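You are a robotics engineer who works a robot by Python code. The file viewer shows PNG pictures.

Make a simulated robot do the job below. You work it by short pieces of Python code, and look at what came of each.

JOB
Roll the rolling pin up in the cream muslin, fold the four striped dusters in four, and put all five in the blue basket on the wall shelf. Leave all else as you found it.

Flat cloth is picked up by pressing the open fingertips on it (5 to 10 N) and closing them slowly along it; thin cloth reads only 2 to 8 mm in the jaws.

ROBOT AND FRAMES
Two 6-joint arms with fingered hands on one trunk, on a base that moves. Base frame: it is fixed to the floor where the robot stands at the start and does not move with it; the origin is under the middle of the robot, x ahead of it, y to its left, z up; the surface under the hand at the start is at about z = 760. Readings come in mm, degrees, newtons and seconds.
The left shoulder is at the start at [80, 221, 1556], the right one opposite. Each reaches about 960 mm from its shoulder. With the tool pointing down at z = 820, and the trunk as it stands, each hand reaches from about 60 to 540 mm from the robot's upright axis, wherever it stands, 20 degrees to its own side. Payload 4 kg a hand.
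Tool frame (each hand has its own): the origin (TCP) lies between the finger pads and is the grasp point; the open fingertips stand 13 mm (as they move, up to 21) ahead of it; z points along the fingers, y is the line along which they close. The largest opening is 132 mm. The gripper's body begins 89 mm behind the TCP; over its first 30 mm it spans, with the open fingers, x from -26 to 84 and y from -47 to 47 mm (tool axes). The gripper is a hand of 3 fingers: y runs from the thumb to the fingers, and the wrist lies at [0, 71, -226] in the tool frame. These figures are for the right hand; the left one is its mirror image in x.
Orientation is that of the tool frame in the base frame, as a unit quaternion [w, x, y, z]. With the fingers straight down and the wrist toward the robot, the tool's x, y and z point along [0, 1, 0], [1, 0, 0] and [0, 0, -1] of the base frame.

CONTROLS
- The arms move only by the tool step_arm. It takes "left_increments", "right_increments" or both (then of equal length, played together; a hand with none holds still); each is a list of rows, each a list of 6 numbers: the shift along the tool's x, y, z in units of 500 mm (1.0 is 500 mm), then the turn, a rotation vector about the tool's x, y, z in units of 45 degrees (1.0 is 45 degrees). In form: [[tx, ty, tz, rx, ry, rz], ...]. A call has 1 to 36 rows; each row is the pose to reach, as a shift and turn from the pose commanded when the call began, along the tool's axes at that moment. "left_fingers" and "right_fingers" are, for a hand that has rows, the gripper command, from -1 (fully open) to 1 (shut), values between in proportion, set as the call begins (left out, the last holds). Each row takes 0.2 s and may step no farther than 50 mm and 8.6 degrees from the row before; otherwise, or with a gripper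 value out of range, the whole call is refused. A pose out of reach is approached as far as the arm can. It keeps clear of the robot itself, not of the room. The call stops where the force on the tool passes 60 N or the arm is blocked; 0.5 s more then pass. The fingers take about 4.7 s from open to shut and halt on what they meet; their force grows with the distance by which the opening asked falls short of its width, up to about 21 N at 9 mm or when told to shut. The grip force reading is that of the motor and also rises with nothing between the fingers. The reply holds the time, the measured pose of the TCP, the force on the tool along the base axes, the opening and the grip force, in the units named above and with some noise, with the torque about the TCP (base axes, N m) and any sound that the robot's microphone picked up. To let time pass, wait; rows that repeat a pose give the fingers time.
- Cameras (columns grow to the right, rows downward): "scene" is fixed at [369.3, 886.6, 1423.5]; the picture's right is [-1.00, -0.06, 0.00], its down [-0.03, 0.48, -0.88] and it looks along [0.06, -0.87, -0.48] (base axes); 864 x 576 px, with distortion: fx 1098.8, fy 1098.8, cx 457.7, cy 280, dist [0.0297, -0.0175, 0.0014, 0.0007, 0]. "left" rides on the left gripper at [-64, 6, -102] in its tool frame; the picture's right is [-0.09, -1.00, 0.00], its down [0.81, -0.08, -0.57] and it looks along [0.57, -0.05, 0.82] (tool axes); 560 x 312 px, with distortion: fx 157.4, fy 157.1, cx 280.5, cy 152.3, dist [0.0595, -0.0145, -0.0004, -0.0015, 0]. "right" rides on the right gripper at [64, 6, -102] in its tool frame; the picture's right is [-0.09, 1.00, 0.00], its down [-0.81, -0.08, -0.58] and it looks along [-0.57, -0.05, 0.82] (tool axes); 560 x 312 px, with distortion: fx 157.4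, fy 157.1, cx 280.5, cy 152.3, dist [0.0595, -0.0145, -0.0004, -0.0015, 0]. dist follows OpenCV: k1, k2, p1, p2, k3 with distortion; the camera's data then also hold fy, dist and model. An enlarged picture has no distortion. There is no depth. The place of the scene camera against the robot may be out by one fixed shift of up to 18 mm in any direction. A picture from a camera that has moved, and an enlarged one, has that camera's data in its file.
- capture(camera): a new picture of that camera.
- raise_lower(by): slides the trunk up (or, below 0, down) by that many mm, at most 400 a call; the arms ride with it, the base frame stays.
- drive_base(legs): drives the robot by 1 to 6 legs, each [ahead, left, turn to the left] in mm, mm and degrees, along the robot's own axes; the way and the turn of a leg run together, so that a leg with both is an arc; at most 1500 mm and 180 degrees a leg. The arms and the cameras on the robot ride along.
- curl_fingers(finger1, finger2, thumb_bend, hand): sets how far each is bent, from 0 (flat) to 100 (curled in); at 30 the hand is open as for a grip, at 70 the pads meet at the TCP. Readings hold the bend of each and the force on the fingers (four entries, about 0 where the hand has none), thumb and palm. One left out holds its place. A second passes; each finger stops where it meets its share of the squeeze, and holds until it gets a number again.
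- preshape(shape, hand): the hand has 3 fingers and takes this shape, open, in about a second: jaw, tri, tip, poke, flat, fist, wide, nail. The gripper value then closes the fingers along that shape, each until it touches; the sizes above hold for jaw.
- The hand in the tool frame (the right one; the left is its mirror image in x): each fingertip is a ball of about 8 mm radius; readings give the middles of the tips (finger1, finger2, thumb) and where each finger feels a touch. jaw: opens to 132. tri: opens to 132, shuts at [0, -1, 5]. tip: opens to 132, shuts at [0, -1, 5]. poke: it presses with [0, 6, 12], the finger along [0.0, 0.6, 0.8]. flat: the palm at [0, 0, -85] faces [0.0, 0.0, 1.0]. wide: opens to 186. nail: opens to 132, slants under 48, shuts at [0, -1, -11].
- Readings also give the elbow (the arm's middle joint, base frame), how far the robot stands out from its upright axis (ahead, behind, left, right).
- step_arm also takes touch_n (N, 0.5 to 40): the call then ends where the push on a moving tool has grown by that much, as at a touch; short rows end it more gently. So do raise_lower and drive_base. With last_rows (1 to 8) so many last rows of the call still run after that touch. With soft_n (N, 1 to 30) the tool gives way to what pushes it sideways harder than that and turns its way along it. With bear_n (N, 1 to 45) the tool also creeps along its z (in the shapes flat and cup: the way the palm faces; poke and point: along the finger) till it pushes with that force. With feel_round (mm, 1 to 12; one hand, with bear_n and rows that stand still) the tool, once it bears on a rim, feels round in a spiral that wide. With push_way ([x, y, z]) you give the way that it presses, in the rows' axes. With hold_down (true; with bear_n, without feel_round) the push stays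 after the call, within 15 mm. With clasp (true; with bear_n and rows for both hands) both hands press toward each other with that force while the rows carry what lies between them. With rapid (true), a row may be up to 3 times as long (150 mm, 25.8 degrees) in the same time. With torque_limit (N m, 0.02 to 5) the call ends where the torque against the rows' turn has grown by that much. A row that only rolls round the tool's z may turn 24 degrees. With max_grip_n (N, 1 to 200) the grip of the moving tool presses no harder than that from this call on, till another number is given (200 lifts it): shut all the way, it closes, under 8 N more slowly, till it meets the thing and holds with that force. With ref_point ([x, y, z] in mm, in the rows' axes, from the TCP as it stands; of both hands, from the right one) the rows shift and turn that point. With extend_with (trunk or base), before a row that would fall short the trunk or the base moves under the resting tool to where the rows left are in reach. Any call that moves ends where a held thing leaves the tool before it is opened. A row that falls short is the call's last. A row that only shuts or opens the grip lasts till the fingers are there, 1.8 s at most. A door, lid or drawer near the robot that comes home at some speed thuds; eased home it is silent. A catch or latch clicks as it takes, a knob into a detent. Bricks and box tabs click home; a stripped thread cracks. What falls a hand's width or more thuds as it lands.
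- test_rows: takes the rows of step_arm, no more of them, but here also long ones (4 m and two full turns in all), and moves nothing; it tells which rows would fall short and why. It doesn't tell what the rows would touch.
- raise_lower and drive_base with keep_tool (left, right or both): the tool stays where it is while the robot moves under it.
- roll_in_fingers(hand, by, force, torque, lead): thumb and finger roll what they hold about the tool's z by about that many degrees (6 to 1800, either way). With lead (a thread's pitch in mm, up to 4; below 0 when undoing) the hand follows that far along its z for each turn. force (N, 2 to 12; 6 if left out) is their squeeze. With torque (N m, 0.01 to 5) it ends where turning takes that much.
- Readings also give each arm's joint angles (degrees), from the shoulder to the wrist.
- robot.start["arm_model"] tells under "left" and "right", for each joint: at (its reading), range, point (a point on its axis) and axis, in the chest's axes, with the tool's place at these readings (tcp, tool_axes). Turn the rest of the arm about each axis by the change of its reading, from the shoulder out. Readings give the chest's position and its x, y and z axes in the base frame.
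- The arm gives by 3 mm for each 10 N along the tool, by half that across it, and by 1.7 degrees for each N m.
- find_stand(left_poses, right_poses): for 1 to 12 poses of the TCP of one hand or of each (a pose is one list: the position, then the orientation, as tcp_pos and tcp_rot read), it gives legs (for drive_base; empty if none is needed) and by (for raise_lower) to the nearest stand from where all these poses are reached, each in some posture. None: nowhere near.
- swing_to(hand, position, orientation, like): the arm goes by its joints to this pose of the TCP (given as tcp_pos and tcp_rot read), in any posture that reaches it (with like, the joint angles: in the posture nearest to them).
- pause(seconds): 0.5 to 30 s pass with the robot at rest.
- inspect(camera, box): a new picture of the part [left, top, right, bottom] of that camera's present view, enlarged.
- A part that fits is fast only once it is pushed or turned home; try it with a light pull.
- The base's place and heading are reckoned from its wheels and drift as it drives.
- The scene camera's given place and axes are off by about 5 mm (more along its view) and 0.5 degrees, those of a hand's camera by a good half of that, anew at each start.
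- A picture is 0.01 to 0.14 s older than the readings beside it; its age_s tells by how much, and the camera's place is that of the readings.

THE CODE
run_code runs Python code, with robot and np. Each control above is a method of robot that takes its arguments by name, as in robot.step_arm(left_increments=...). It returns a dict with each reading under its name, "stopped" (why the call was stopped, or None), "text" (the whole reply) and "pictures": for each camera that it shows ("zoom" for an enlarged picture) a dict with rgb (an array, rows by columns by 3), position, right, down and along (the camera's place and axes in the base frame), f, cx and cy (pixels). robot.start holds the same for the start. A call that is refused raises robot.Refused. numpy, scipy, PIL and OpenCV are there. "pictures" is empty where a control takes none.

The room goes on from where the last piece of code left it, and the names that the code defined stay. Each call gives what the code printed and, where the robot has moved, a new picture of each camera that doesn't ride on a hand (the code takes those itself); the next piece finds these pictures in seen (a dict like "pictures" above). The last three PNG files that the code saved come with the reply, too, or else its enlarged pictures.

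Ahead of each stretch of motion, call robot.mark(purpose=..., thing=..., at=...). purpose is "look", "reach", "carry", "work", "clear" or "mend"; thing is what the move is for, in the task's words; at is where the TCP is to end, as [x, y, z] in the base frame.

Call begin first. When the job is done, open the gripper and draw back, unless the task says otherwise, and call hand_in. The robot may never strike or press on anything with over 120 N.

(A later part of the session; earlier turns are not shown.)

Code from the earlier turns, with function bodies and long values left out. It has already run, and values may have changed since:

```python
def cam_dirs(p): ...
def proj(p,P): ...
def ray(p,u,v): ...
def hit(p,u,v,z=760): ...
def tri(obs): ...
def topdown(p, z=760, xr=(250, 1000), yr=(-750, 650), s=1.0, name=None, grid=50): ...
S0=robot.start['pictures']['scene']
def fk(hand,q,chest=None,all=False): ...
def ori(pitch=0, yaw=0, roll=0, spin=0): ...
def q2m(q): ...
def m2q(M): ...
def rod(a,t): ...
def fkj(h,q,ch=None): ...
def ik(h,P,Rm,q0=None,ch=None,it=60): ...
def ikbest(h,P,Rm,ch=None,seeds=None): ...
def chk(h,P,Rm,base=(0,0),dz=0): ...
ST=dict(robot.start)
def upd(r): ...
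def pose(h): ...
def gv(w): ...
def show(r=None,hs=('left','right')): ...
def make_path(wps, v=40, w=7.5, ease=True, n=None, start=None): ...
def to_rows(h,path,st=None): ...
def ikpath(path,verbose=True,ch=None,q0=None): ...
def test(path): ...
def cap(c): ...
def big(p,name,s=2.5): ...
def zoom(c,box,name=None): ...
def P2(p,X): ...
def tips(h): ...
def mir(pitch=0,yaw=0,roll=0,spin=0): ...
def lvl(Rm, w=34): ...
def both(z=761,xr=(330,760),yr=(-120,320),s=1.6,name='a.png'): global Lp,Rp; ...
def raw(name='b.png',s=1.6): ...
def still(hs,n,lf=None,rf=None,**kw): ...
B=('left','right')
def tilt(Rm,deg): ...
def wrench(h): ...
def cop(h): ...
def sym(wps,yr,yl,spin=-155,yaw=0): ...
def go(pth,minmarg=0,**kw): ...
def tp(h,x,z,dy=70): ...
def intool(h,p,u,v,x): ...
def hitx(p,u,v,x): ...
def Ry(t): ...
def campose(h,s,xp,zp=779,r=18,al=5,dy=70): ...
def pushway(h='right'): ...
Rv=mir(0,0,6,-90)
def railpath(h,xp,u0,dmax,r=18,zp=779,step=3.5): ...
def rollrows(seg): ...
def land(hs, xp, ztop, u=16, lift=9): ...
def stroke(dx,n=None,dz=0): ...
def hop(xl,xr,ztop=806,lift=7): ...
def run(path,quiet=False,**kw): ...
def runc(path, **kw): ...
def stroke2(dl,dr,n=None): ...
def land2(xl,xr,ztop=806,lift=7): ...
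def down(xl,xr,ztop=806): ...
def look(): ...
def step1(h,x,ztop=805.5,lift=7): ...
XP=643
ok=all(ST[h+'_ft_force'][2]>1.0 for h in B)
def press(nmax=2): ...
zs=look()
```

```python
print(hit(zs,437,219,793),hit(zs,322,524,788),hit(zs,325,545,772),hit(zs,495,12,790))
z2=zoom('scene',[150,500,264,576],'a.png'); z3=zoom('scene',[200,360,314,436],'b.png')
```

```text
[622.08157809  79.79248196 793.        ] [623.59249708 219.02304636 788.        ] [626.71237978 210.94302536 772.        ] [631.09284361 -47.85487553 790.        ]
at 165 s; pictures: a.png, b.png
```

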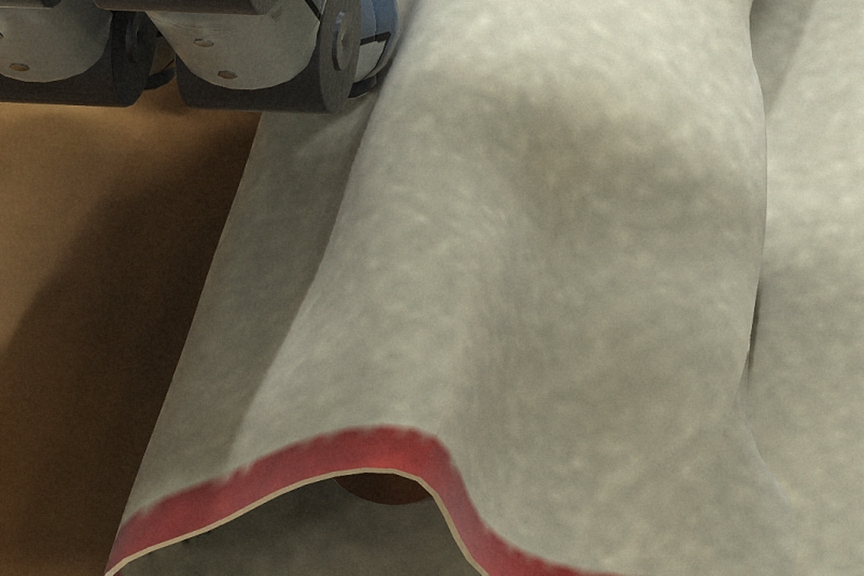

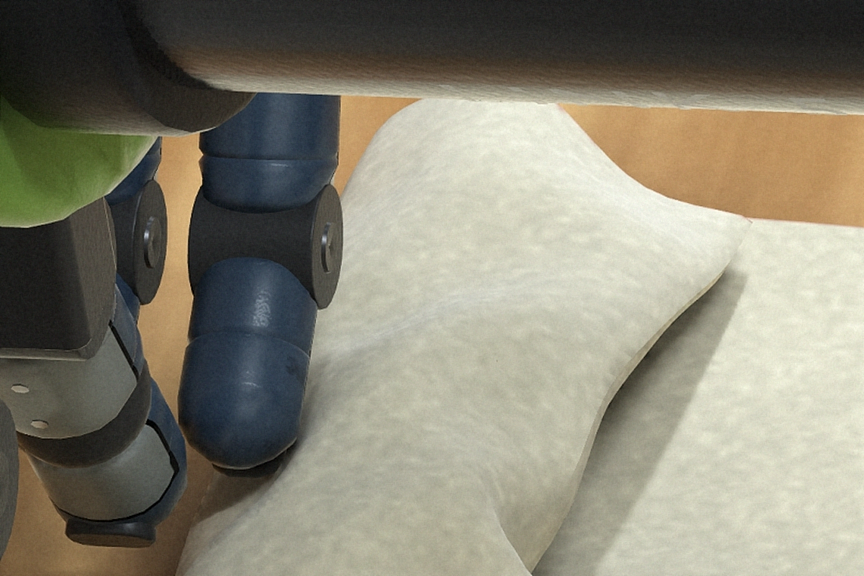

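```python
def hop2(xl,xr,ztop=805.5,lift=8):
    X={'left':xl,'right':xr}; pth={}
    low=min(pose(k)[0][2] for k in B)<801
    for h in B:
        P=pose(h)[0]; zz=ztop+lift; y=tp(h,0,0,59)[1]
        pre=[(np.array([P[0],y,(P[2]+zz)/2]),Rv[h])] if low else []
        pth[h]=pre+[(np.array([P[0]+f*(X[h]-P[0]),y,z]),Rv[h]) for f,z in ((0.0,zz),(0.55,zz+1),(1,zz-1))]
    return runc(pth)
def crest(name='c.png'):
    # the crest of the middle stripe, seen by the scene camera
    x=pose('right')[0][0]; u=int(np.clip(proj(S0,[x-20,90,780])[0][0]-140,0,555))
    p=zoom('scene',[u,370,u+309,576],name); im=p['rgb'].astype(int)
    m=(im[...,0]>120)&(im[...,0]-im[...,1]>60)&(im[...,2]>im[...,1]-8)&(im[...,0]-im[...,2]>45)
    m[:150]=0; m[330:]=0
    cols=np.where(m.sum(0)>3)[0]
    if not len(cols): return p,None
    vs=np.array([np.where(m[:,c])[0].mean() for c in cols]); top=vs<vs.min()+3
    return p,np.round(hit(p,cols[top].mean(),vs.min(),793),1)
hop2(634,635)
p,c=crest(); print(c); both(785,(540,700),(-120,320))
```

```text
[627.7  79.9 793. ]
at 167 s; pictures: scene, c.png, a.png
```

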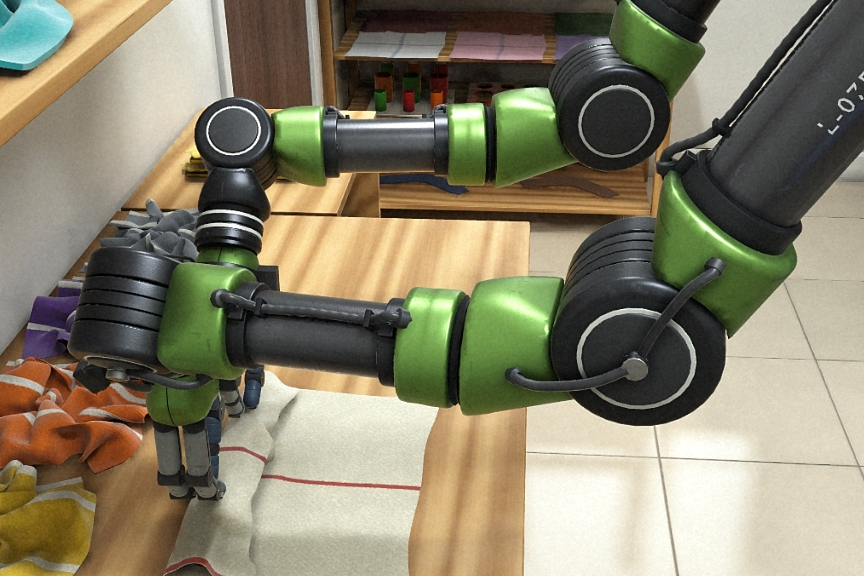

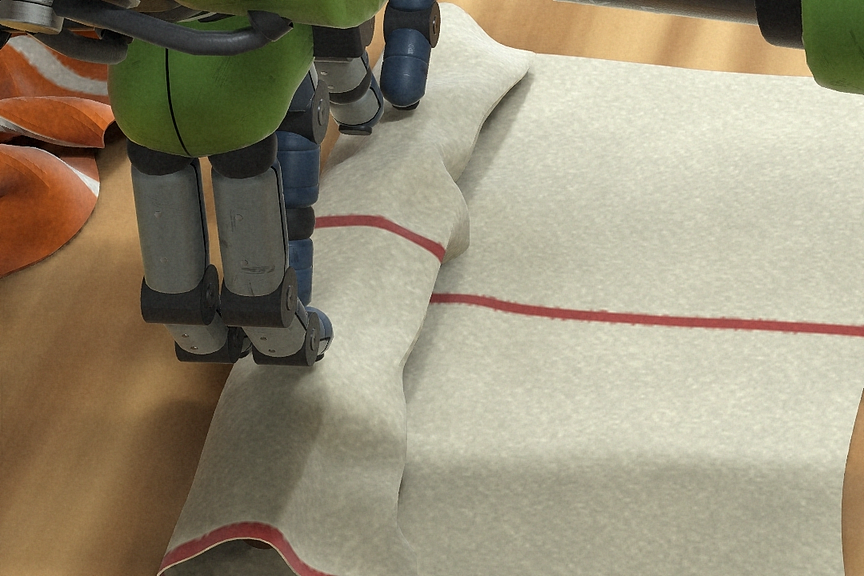

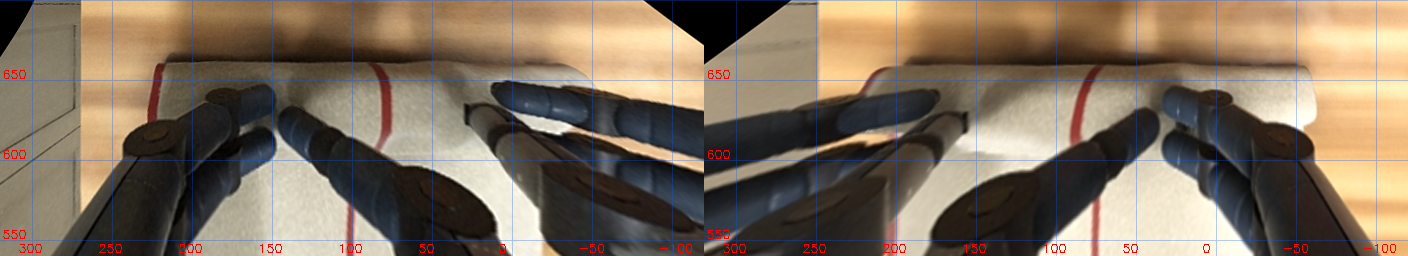

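```python
def down(xl,xr,ztop=805.5):
    X={'left':xl,'right':xr}
    r=runc({h:[(np.array(tp(h,X[h],z,59)),Rv[h]) for z in (ztop+3.5,ztop+0.5)] for h in B})
    r=upd(robot.step_arm(**{h+'_increments':[[0.]*6]*2 for h in B},bear_n=6))
    show(r,B); return all(ST[h+'_ft_force'][2]>1.5 for h in B)
if down(633,634): stroke2(-42,-44)
zs=look()
```

```text
t 168.1 stopped: None | base [29.3, 90.3, 0.3] chest [35.9, 91.2, 1396.3]
  left [633.3, 147.6, 806.0] F [0.3, 1.1, 3.6] w 5.5 gf 0.0 ff [0.0, 0.0, 0.0, 0.0, 0.0, 0.1] q [ -8  23  66  46 -84  94]
  right [633.2, 30.2, 806.4] F [0.0, -0.7, 3.9] w 5.5 gf 0.0 ff [0.2, 0.1, 0.1, 0.0, 0.0, 0.0] q [ -7  23  67  46 -84  94]
t 170.0 stopped: None | base [29.3, 90.3, 0.3] chest [34.6, 91.2, 1396.3]
  left [592.1, 147.7, 805.2] F [-0.2, 2.0, 5.7] w 3.8 gf 0.0 ff [0.0, 0.0, 0.0, 0.1, 0.1, 0.1] q [ -8  16  76  46 -86  97]
  right [590.6, 31.0, 806.2] F [0.9, -1.3, 6.3] w 3.4 gf 0.0 ff [0.0, 0.0, 0.0, 0.0, 0.0, 0.1] q [ -8  15  77  46 -86  97]
at 170 s; pictures: scene, a.png, b.png, c.png
```

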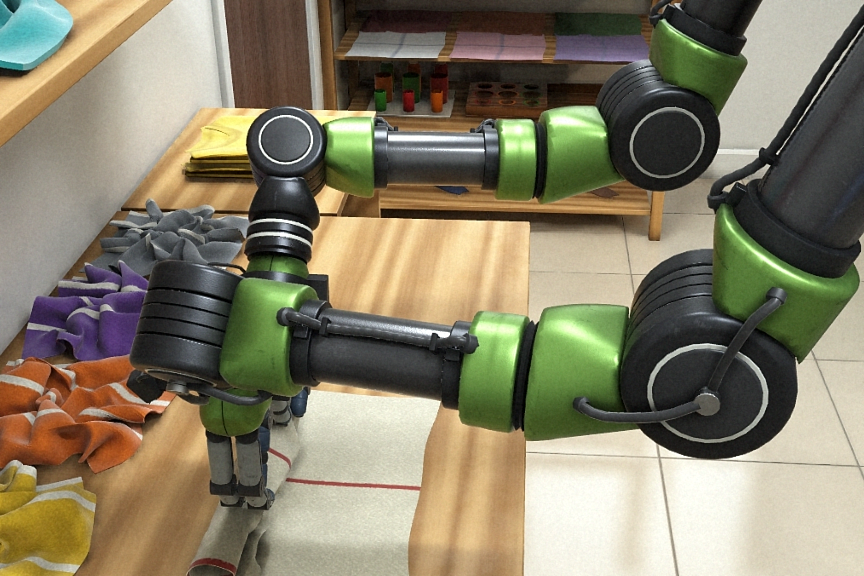

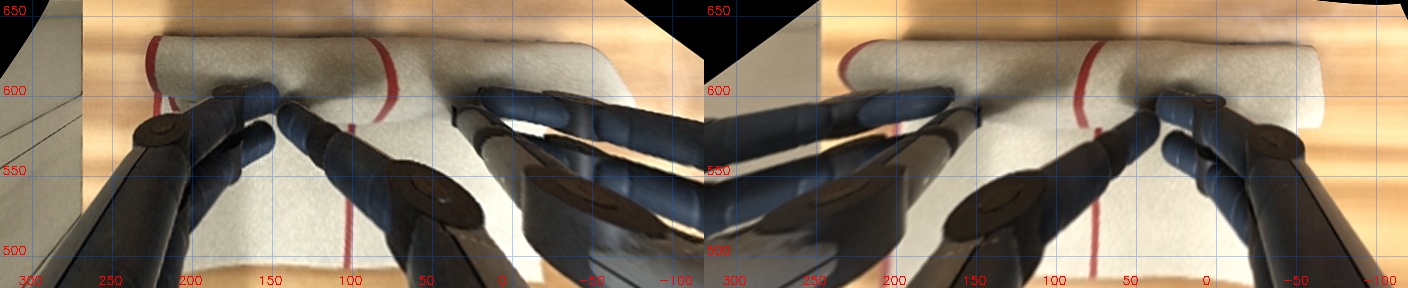

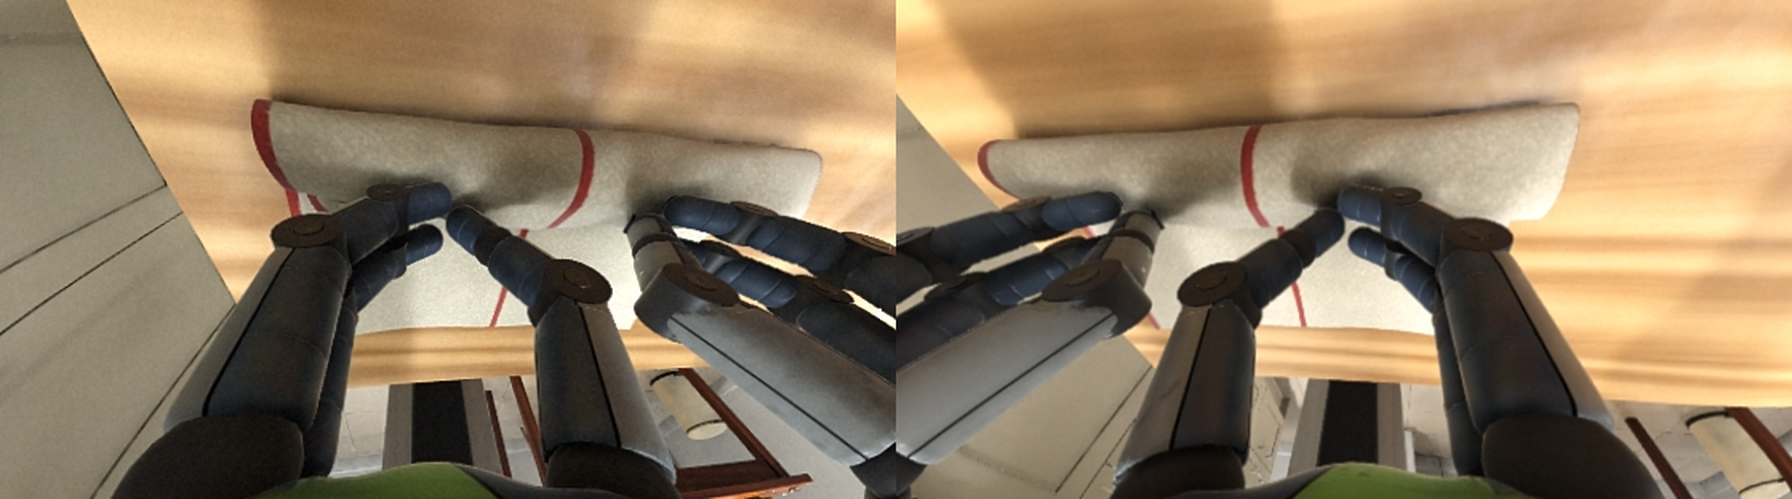

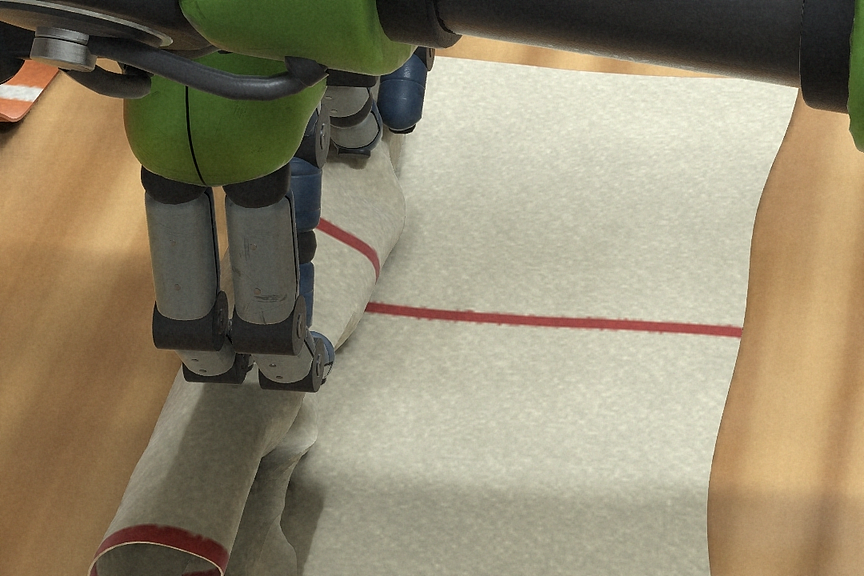

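```python
def step1(h,x,lift=6.5):
    P=pose(h)[0]; y=tp(h,0,0,59)[1]; zt=P[2]+0.8; zz=zt+lift
    r=runc({h:[(np.array([P[0]+f*(x-P[0]),y,z]),Rv[h]) for f,z in ((0.1,zz),(0.7,zz+1),(1,zz-2),(1,zt))]})
    for k in range(2):
        r=upd(robot.step_arm(**{h+'_increments':[[0.]*6]*2},bear_n=6))
        if ST[h+'_ft_force'][2]>2: break
    print(h,ST[h+'_tcp_pos'],ST['left_ft_force'],ST['right_ft_force'])
    return ST[h+'_ft_force'][2]>2 and pose(h)[0][2]>P[2]-3
def cycle(xl,xr,dx=44):
    if not step1('left',xl+10): return False
    if not step1('right',xr+10): return False
    stroke2(-dx,-dx); return all(ST[h+'_ft_force'][2]>2.5 for h in B)
print(cycle(604,603))
zs=look()
```

```text
STOP: stopped in row 4 (left hand): the held thing left the tool; the comman
left [613.4, 147.3, 805.4] [-0.8, 0.9, 4.3] [0.2, -0.1, 2.5]
STOP: stopped in row 4 (right hand): the held thing left the tool; the comma
right [612.9, 30.0, 807.1] [0.0, -0.2, 1.2] [0.4, -0.2, 3.5]
t 177.5 stopped: None | base [29.3, 90.3, 0.3] chest [34.8, 91.3, 1396.3]
  left [570.3, 146.7, 805.0] F [-0.5, 1.4, 4.7] w 3.8 gf 0.1 ff [0.0, 0.0, 0.0, 0.0, 0.1, 0.0] q [ -9  13  81  45 -86  99]
  right [569.6, 30.4, 805.5] F [1.0, -0.5, 5.1] w 3.4 gf 0.1 ff [0.0, 0.0, 0.0, 0.1, 0.0, 0.0] q [ -8  12  82  46 -87  98]
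True
at 178 s; pictures: scene, a.png, b.png, c.png
```

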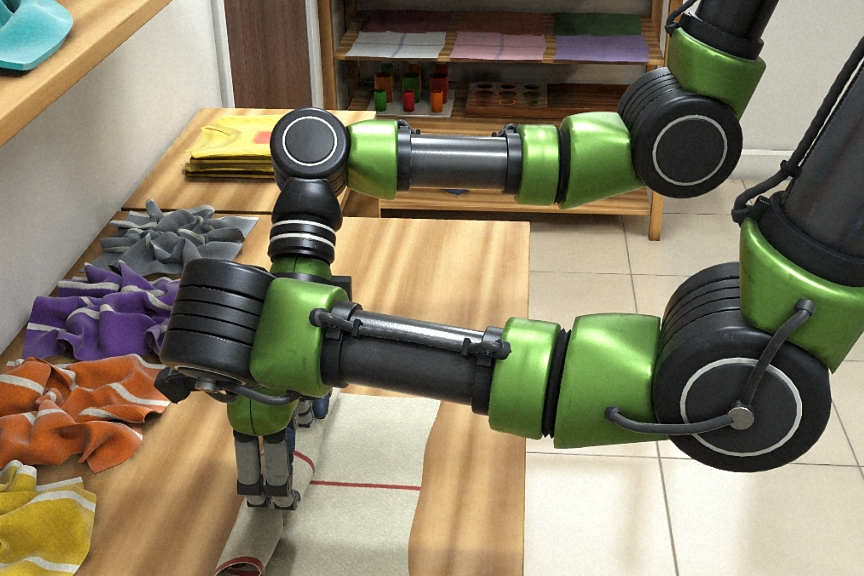

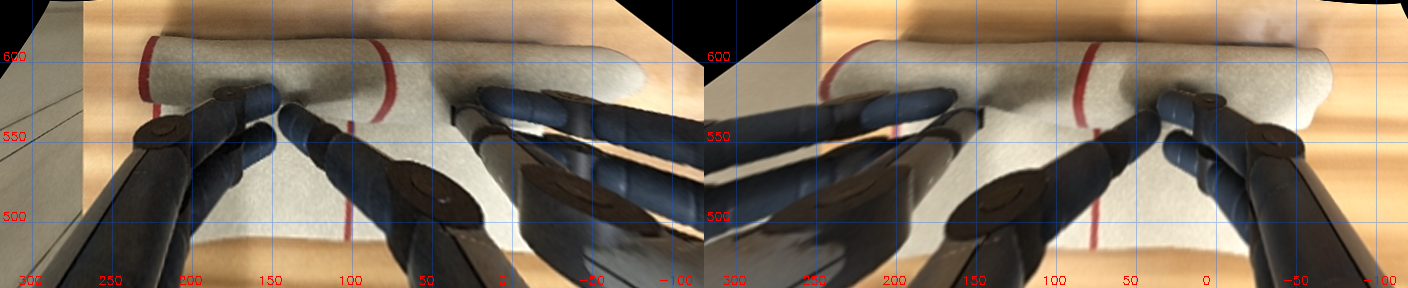

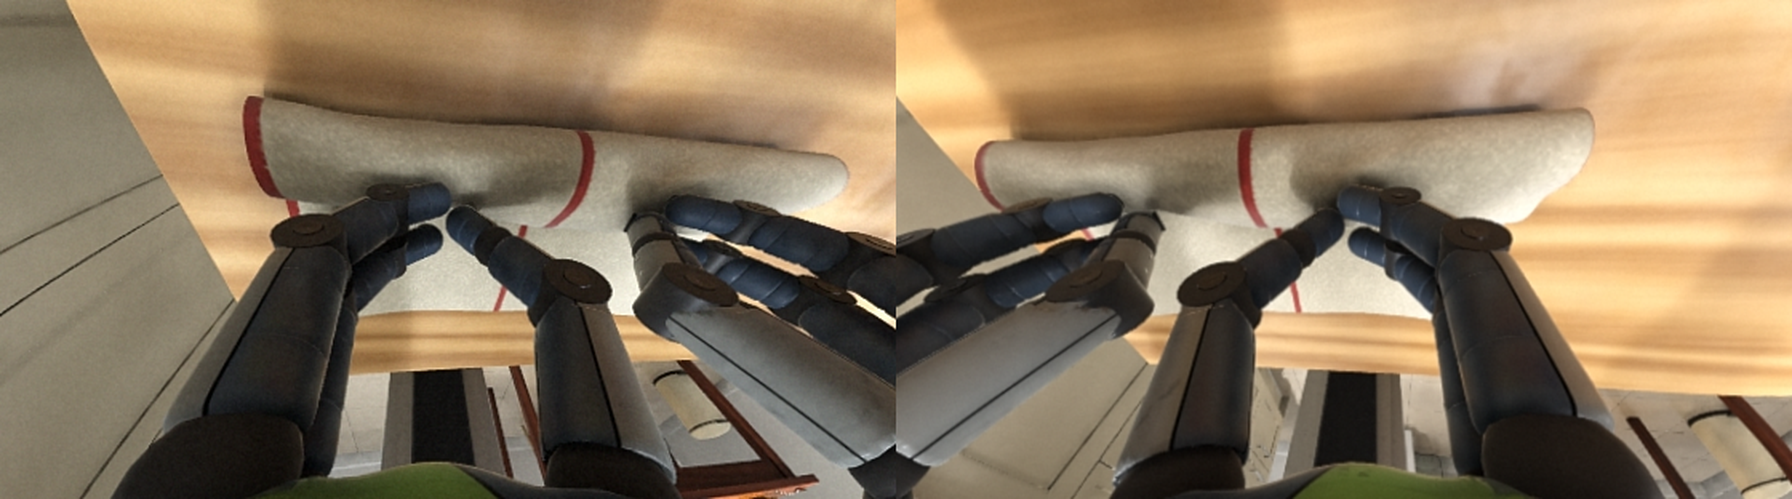

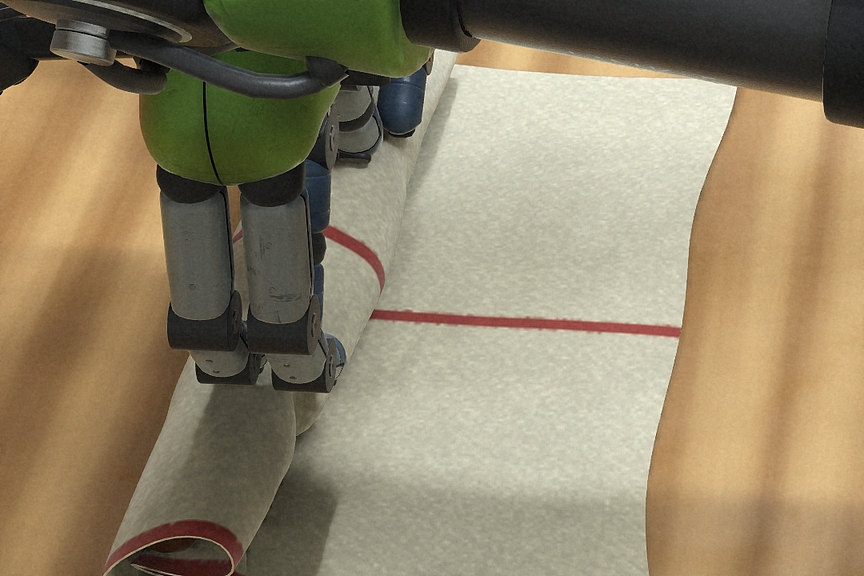

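```python
def cyc():
    xl=pose('left')[0][0]+12; xr=pose('right')[0][0]+12
    if not step1('left',xl+11): return False
    if not step1('right',xr+11): return False
    stroke2(-46.5,-46.5); return all(ST[h+'_ft_force'][2]>2.5 for h in B)
for i in range(2):
    ok=cyc(); print(ok)
    if not ok: break
zs=look()
```

```text
STOP: stopped in row 4 (left hand): the held thing left the tool; the comman
left [593.3, 148.5, 805.3] [-0.9, 0.8, 5.1] [1.2, -0.3, 2.1]
STOP: stopped in row 4 (right hand): the held thing left the tool; the comma
right [592.7, 30.2, 805.8] [-0.5, 0.0, 0.6] [-0.3, -0.8, 4.2]
t 188.4 stopped: None | base [29.3, 90.3, 0.3] chest [34.4, 91.4, 1396.3]
  left [547.5, 147.7, 804.7] F [-0.5, 1.9, 4.2] w 4.3 gf 0.1 ff [0.0, 0.0, 0.1, 0.1, 0.1, 0.0] q [-10   9  86  45 -87 100]
  right [546.4, 30.9, 806.0] F [0.8, 0.0, 7.6] w 4.6 gf 0.0 ff [0.0, 0.0, 0.0, 0.0, 0.0, 0.0] q [ -8   8  87  45 -87 100]
True
STOP: stopped in row 4 (left hand): the held thing left the tool; the comman
left [569.8, 148.4, 805.4] [-0.2, 0.1, 6.1] [0.3, 0.4, 1.9]
STOP: stopped in row 4 (right hand): the held thing left the tool; the comma
STOP: stopped in row 1 (left hand): the held thing left the tool; the comman
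right [568.3, 30.0, 806.3] [-0.3, 0.1, 0.3] [0.9, -0.3, 4.1]
t 196.0 stopped: None | base [29.3, 90.3, 0.3] chest [34.5, 91.1, 1396.2]
  left [524.9, 147.6, 804.4] F [0.4, 0.7, 2.6] w 4.3 gf 0.0 ff [0.0, 0.0, 0.1, 0.0, 0.0, 0.0] q [-10   6  90  45 -87 101]
  right [523.0, 29.5, 805.7] F [0.3, 0.0, 5.5] w 3.8 gf 0.0 ff [0.0, 0.0, 0.0, 0.0, 0.0, 0.1] q [ -9   5  91  45 -87 100]
True
at 197 s; pictures: scene, a.png, b.png, c.png
```

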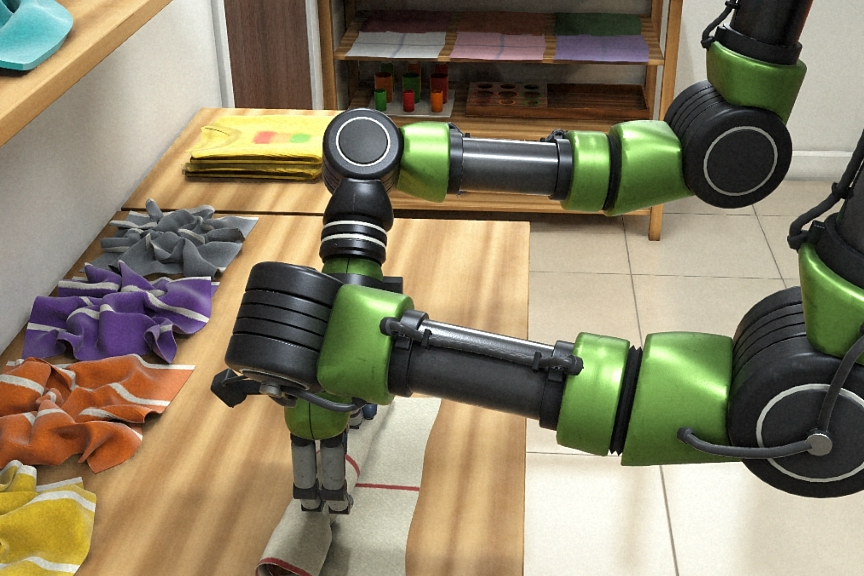

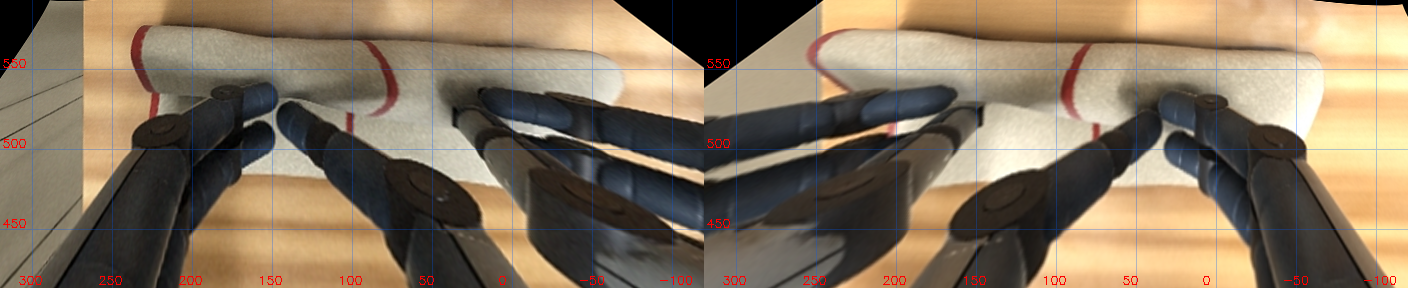

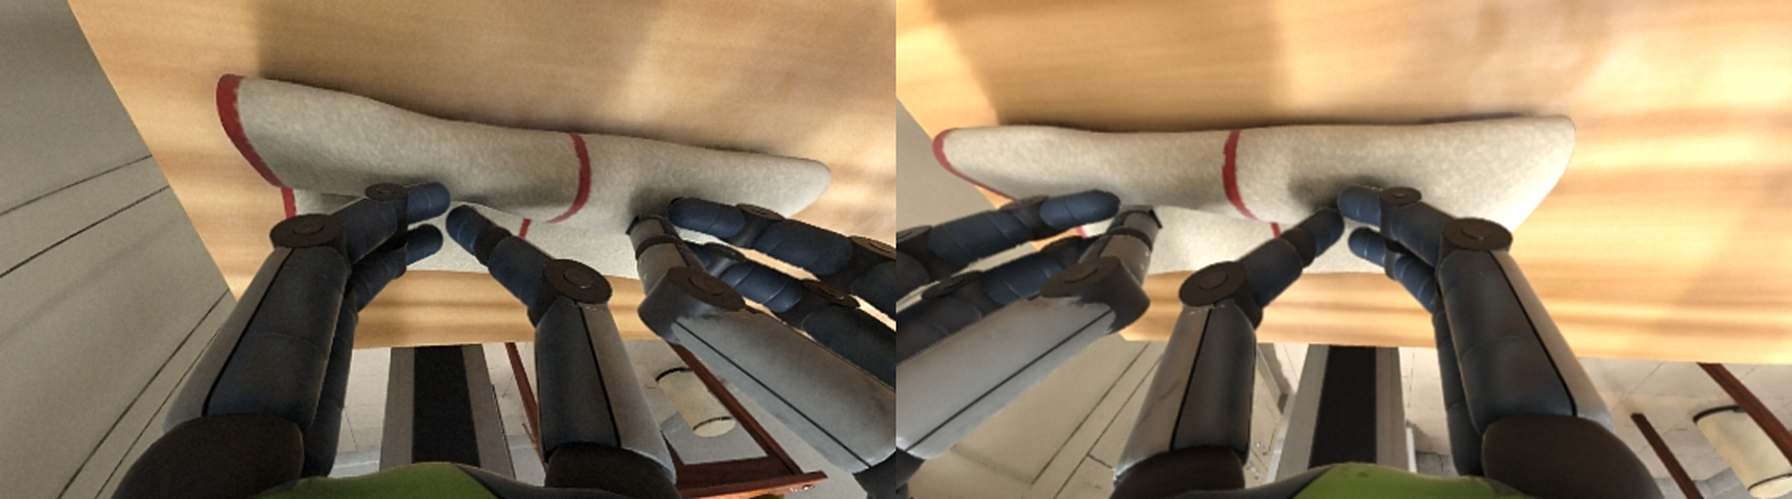

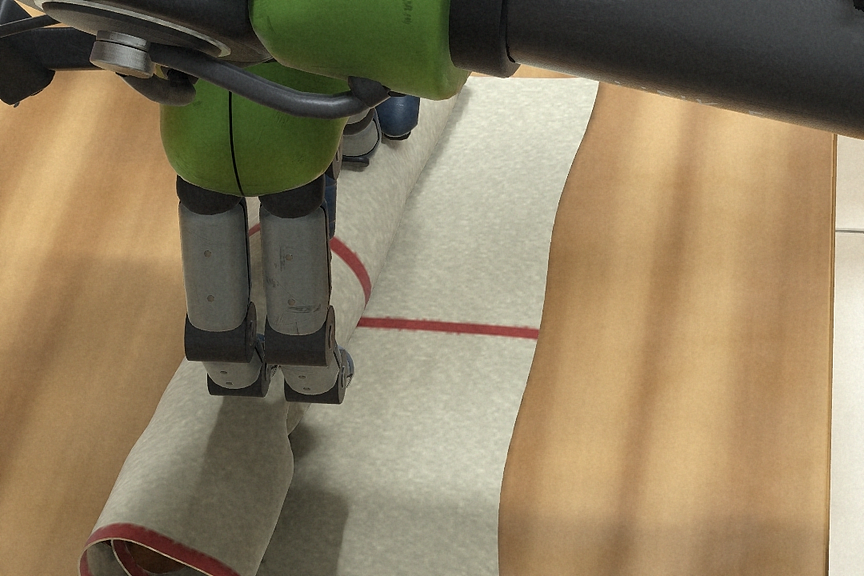

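```python
print(hit(zs,157,565,778),hit(zs,157,565,772),hit(zs,80,560,780),hit(zs,240,576,770),hit(zs,468,78,762),hit(zs,359,322,762))
z2=zoom('scene',[240,510,339,576],'a.png'); both(778,(440,620),(-120,320),name='b.png')
```

```text
[555.19203741 221.35419249 778.        ] [556.91992622 215.17065284 772.        ] [577.57419085 222.81957181 780.        ] [532.05402457 216.05625229 770.        ] [495.33609351 -54.23184861 762.        ] [515.52696819  88.51215027 762.        ]
at 199 s; pictures: a.png, b.png
```

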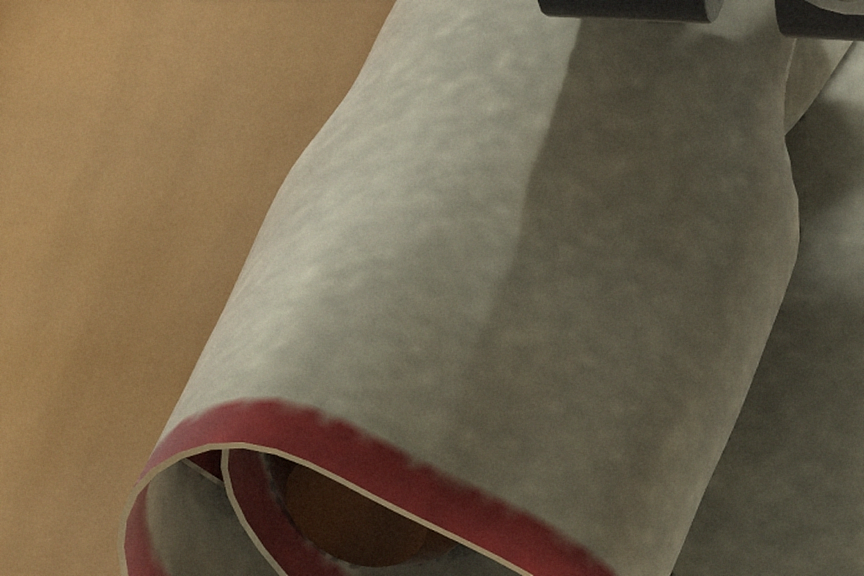

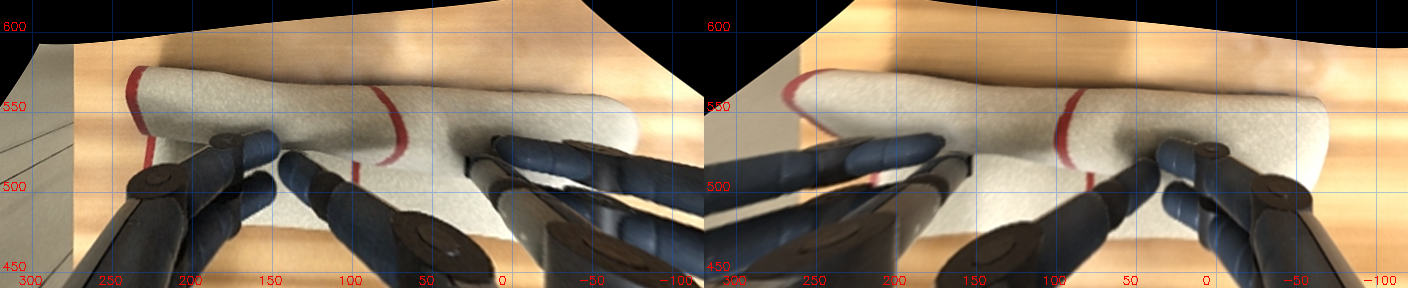

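```python
ok=step1('left',557)
if ok: ok=step1('right',536)
if ok: stroke2(-48,-33)
zs=look(); print(ok)
```

```text
STOP: stopped in row 4 (left hand): the held thing left the tool; the comman
left [556.6, 148.4, 805.8] [0.1, 1.5, 4.9] [0.9, 0.3, 2.9]
STOP: stopped in row 4 (right hand): the held thing left the tool; the comma
right [535.7, 29.9, 806.8] [-0.2, -0.1, 1.1] [-0.7, -0.3, 4.1]
t 208.2 stopped: None | base [29.3, 90.3, 0.3] chest [34.6, 91.3, 1396.3]
  left [510.0, 148.2, 806.0] F [0.6, 1.4, 4.7] w 3.9 gf 0.1 ff [0.1, 0.1, 0.0, 0.0, 0.0, 0.1] q [-10   3  93  45 -87 102]
  right [503.3, 30.2, 806.2] F [-0.1, 0.3, 5.4] w 3.3 gf 0.1 ff [0.0, 0.0, 0.0, 0.0, 0.0, 0.0] q [ -9   2  95  45 -87 101]
True
at 208 s; pictures: scene, a.png, b.png, c.png
```

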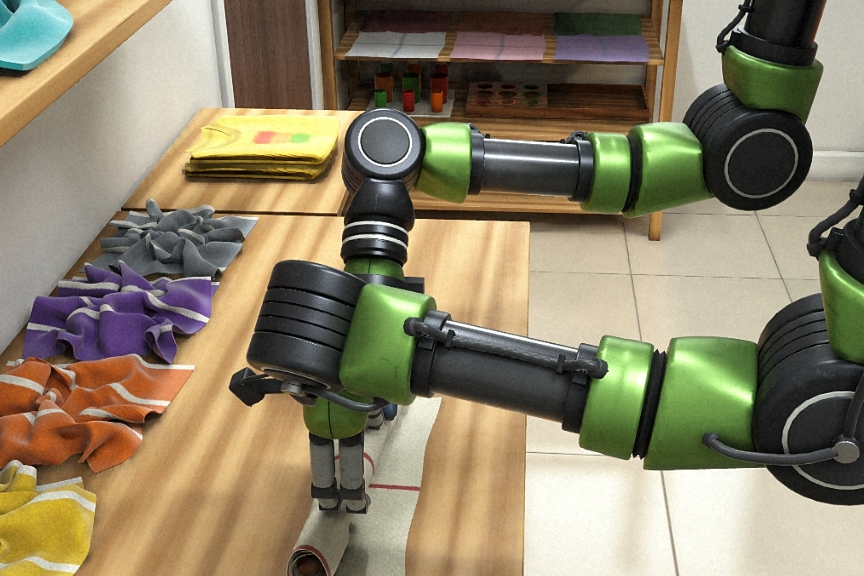

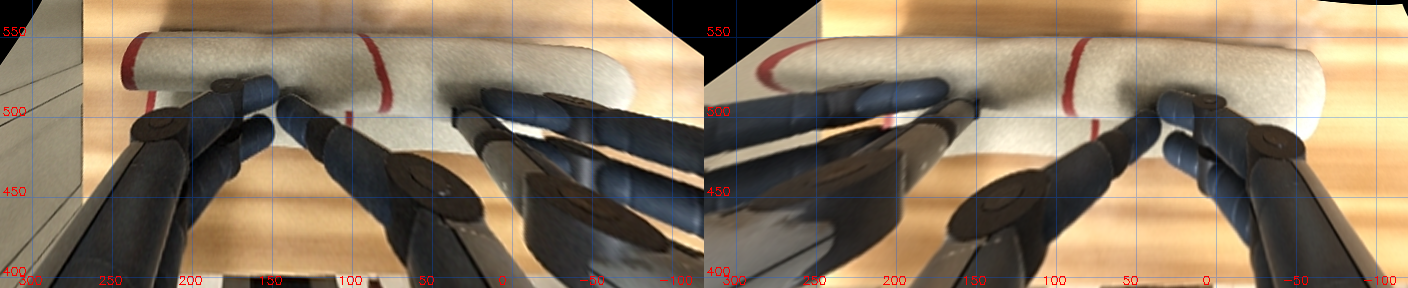

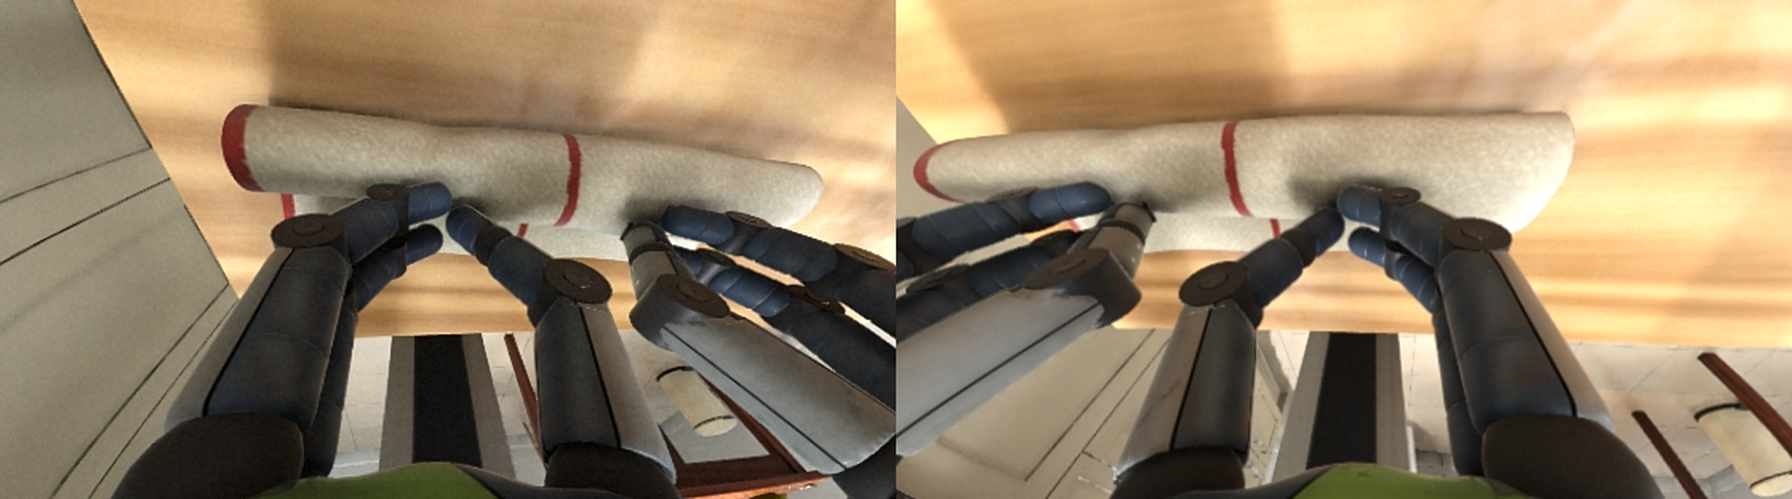

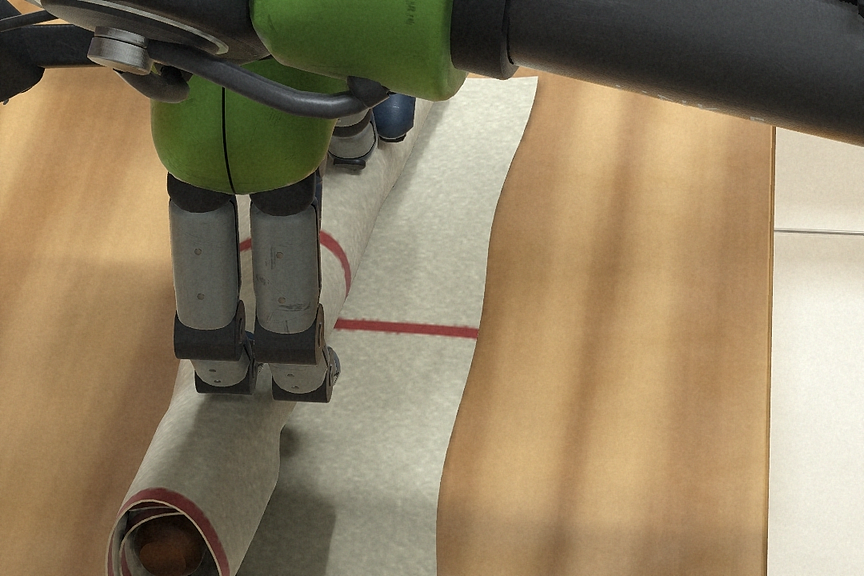

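```python
print(hit(zs,165,545,781))
ok=step1('left',535)
if ok: ok=step1('right',523)
if ok: stroke2(-47,-38)
zs=look(); print(ok)
```

```text
[535.5568917  214.98863922 781.        ]
left [534.3, 147.9, 806.5] [-0.7, 1.5, 5.1] [1.2, -0.1, 4.7]
STOP: stopped in row 4 (right hand): the held thing left the tool; the comma
right [522.6, 30.3, 807.1] [-0.4, 0.9, 1.4] [-0.5, -0.8, 3.9]
t 214.9 stopped: None | base [29.3, 90.3, 0.3] chest [34.2, 91.3, 1396.3]
  left [488.1, 147.4, 804.4] F [-0.1, 1.1, 3.0] w 4.3 gf 0.1 ff [0.0, 0.0, 0.0, 0.0, 0.0, 0.1] q [-11   0  96  45 -87 102]
  right [485.2, 30.6, 806.0] F [0.1, 0.1, 5.7] w 3.1 gf 0.1 ff [0.0, 0.1, 0.0, 0.1, 0.0, 0.1] q [-10  -1  98  45 -87 102]
True
at 216 s; pictures: scene, a.png, b.png, c.png
```

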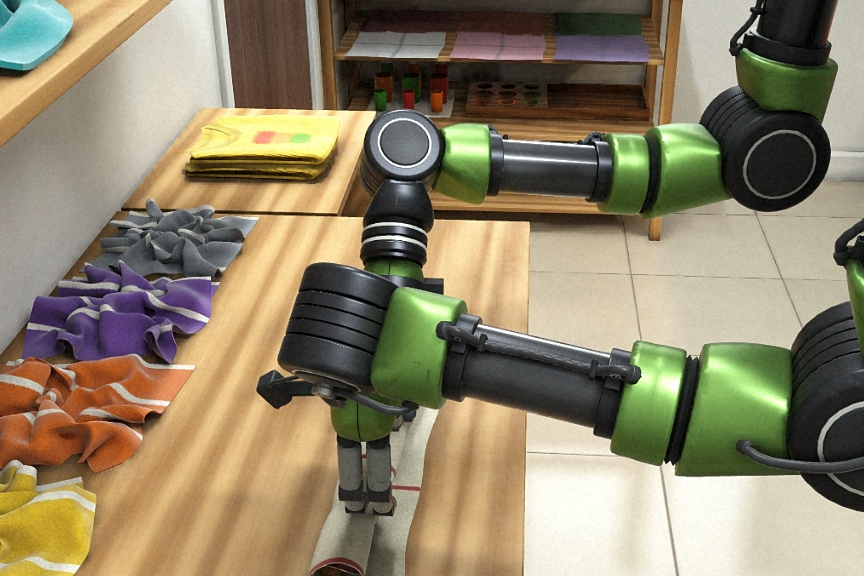

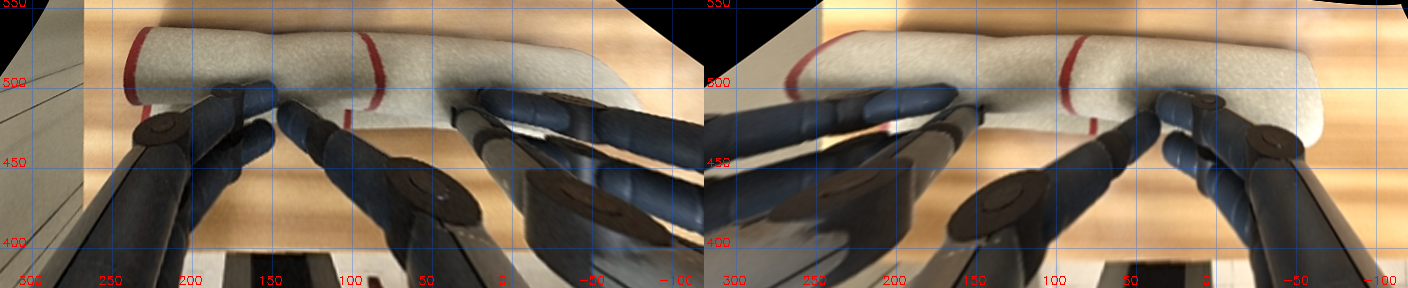

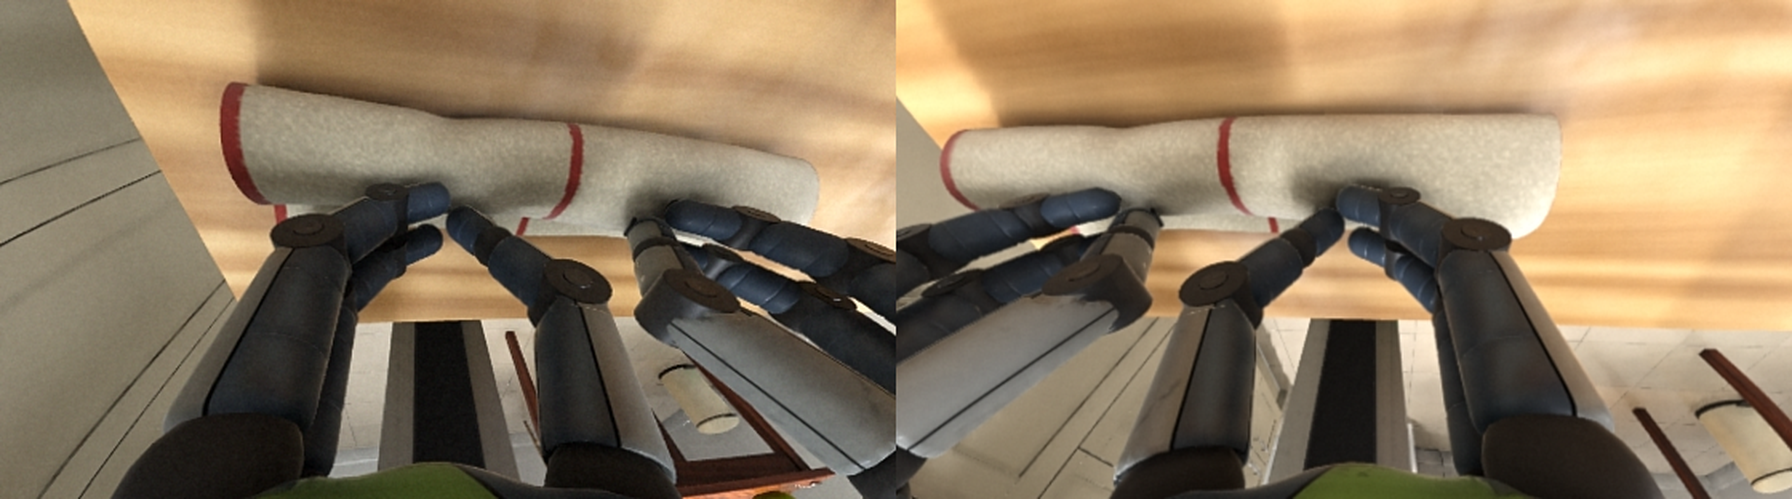

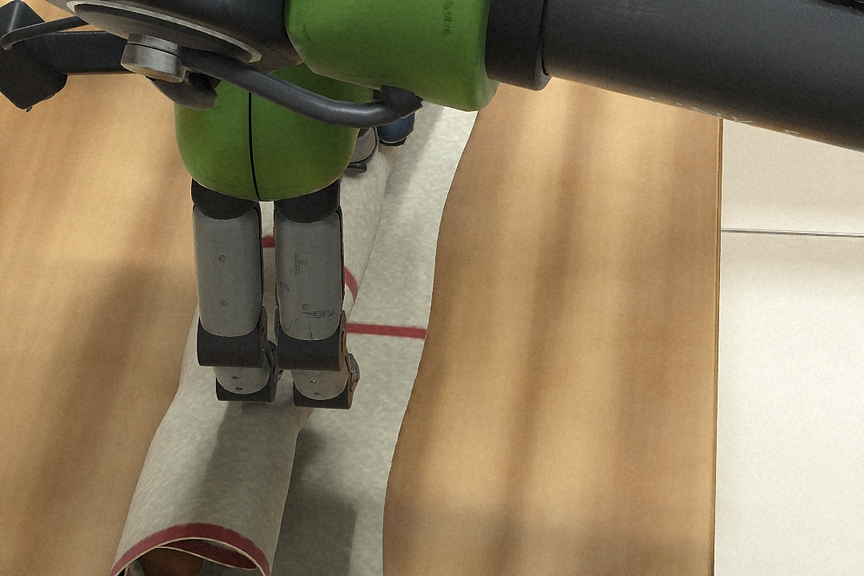

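```python
print(hit(zs,170,563,776))
ok=step1('left',518)
if ok: ok=step1('right',504)
if ok: stroke2(-47,-38)
zs=look(); print(ok)
```

```text
[518.41967317 216.08989313 776.        ]
STOP: stopped in row 4 (left hand): the held thing left the tool; the comman
left [517.9, 149.0, 806.1] [-0.8, 1.7, 4.2] [0.3, 0.8, 2.4]
STOP: stopped in row 4 (right hand): the held thing left the tool; the comma
right [503.8, 30.3, 807.0] [-0.3, 0.3, 0.7] [-0.2, -1.1, 5.0]
t 225.2 stopped: None | base [29.3, 90.3, 0.3] chest [33.7, 91.3, 1396.3]
  left [471.7, 148.6, 805.4] F [1.2, 1.7, 6.2] w 3.3 gf 0.1 ff [0.0, 0.0, 0.0, 0.0, 0.1, 0.0] q [-11  -2  99  45 -87 102]
  right [466.1, 29.9, 806.1] F [-0.3, -0.8, 5.9] w 2.7 gf 0.1 ff [0.1, 0.0, 0.0, 0.1, 0.0, 0.0] q [-10  -4 101  45 -87 102]
True
at 225 s; pictures: scene, a.png, b.png, c.png
```

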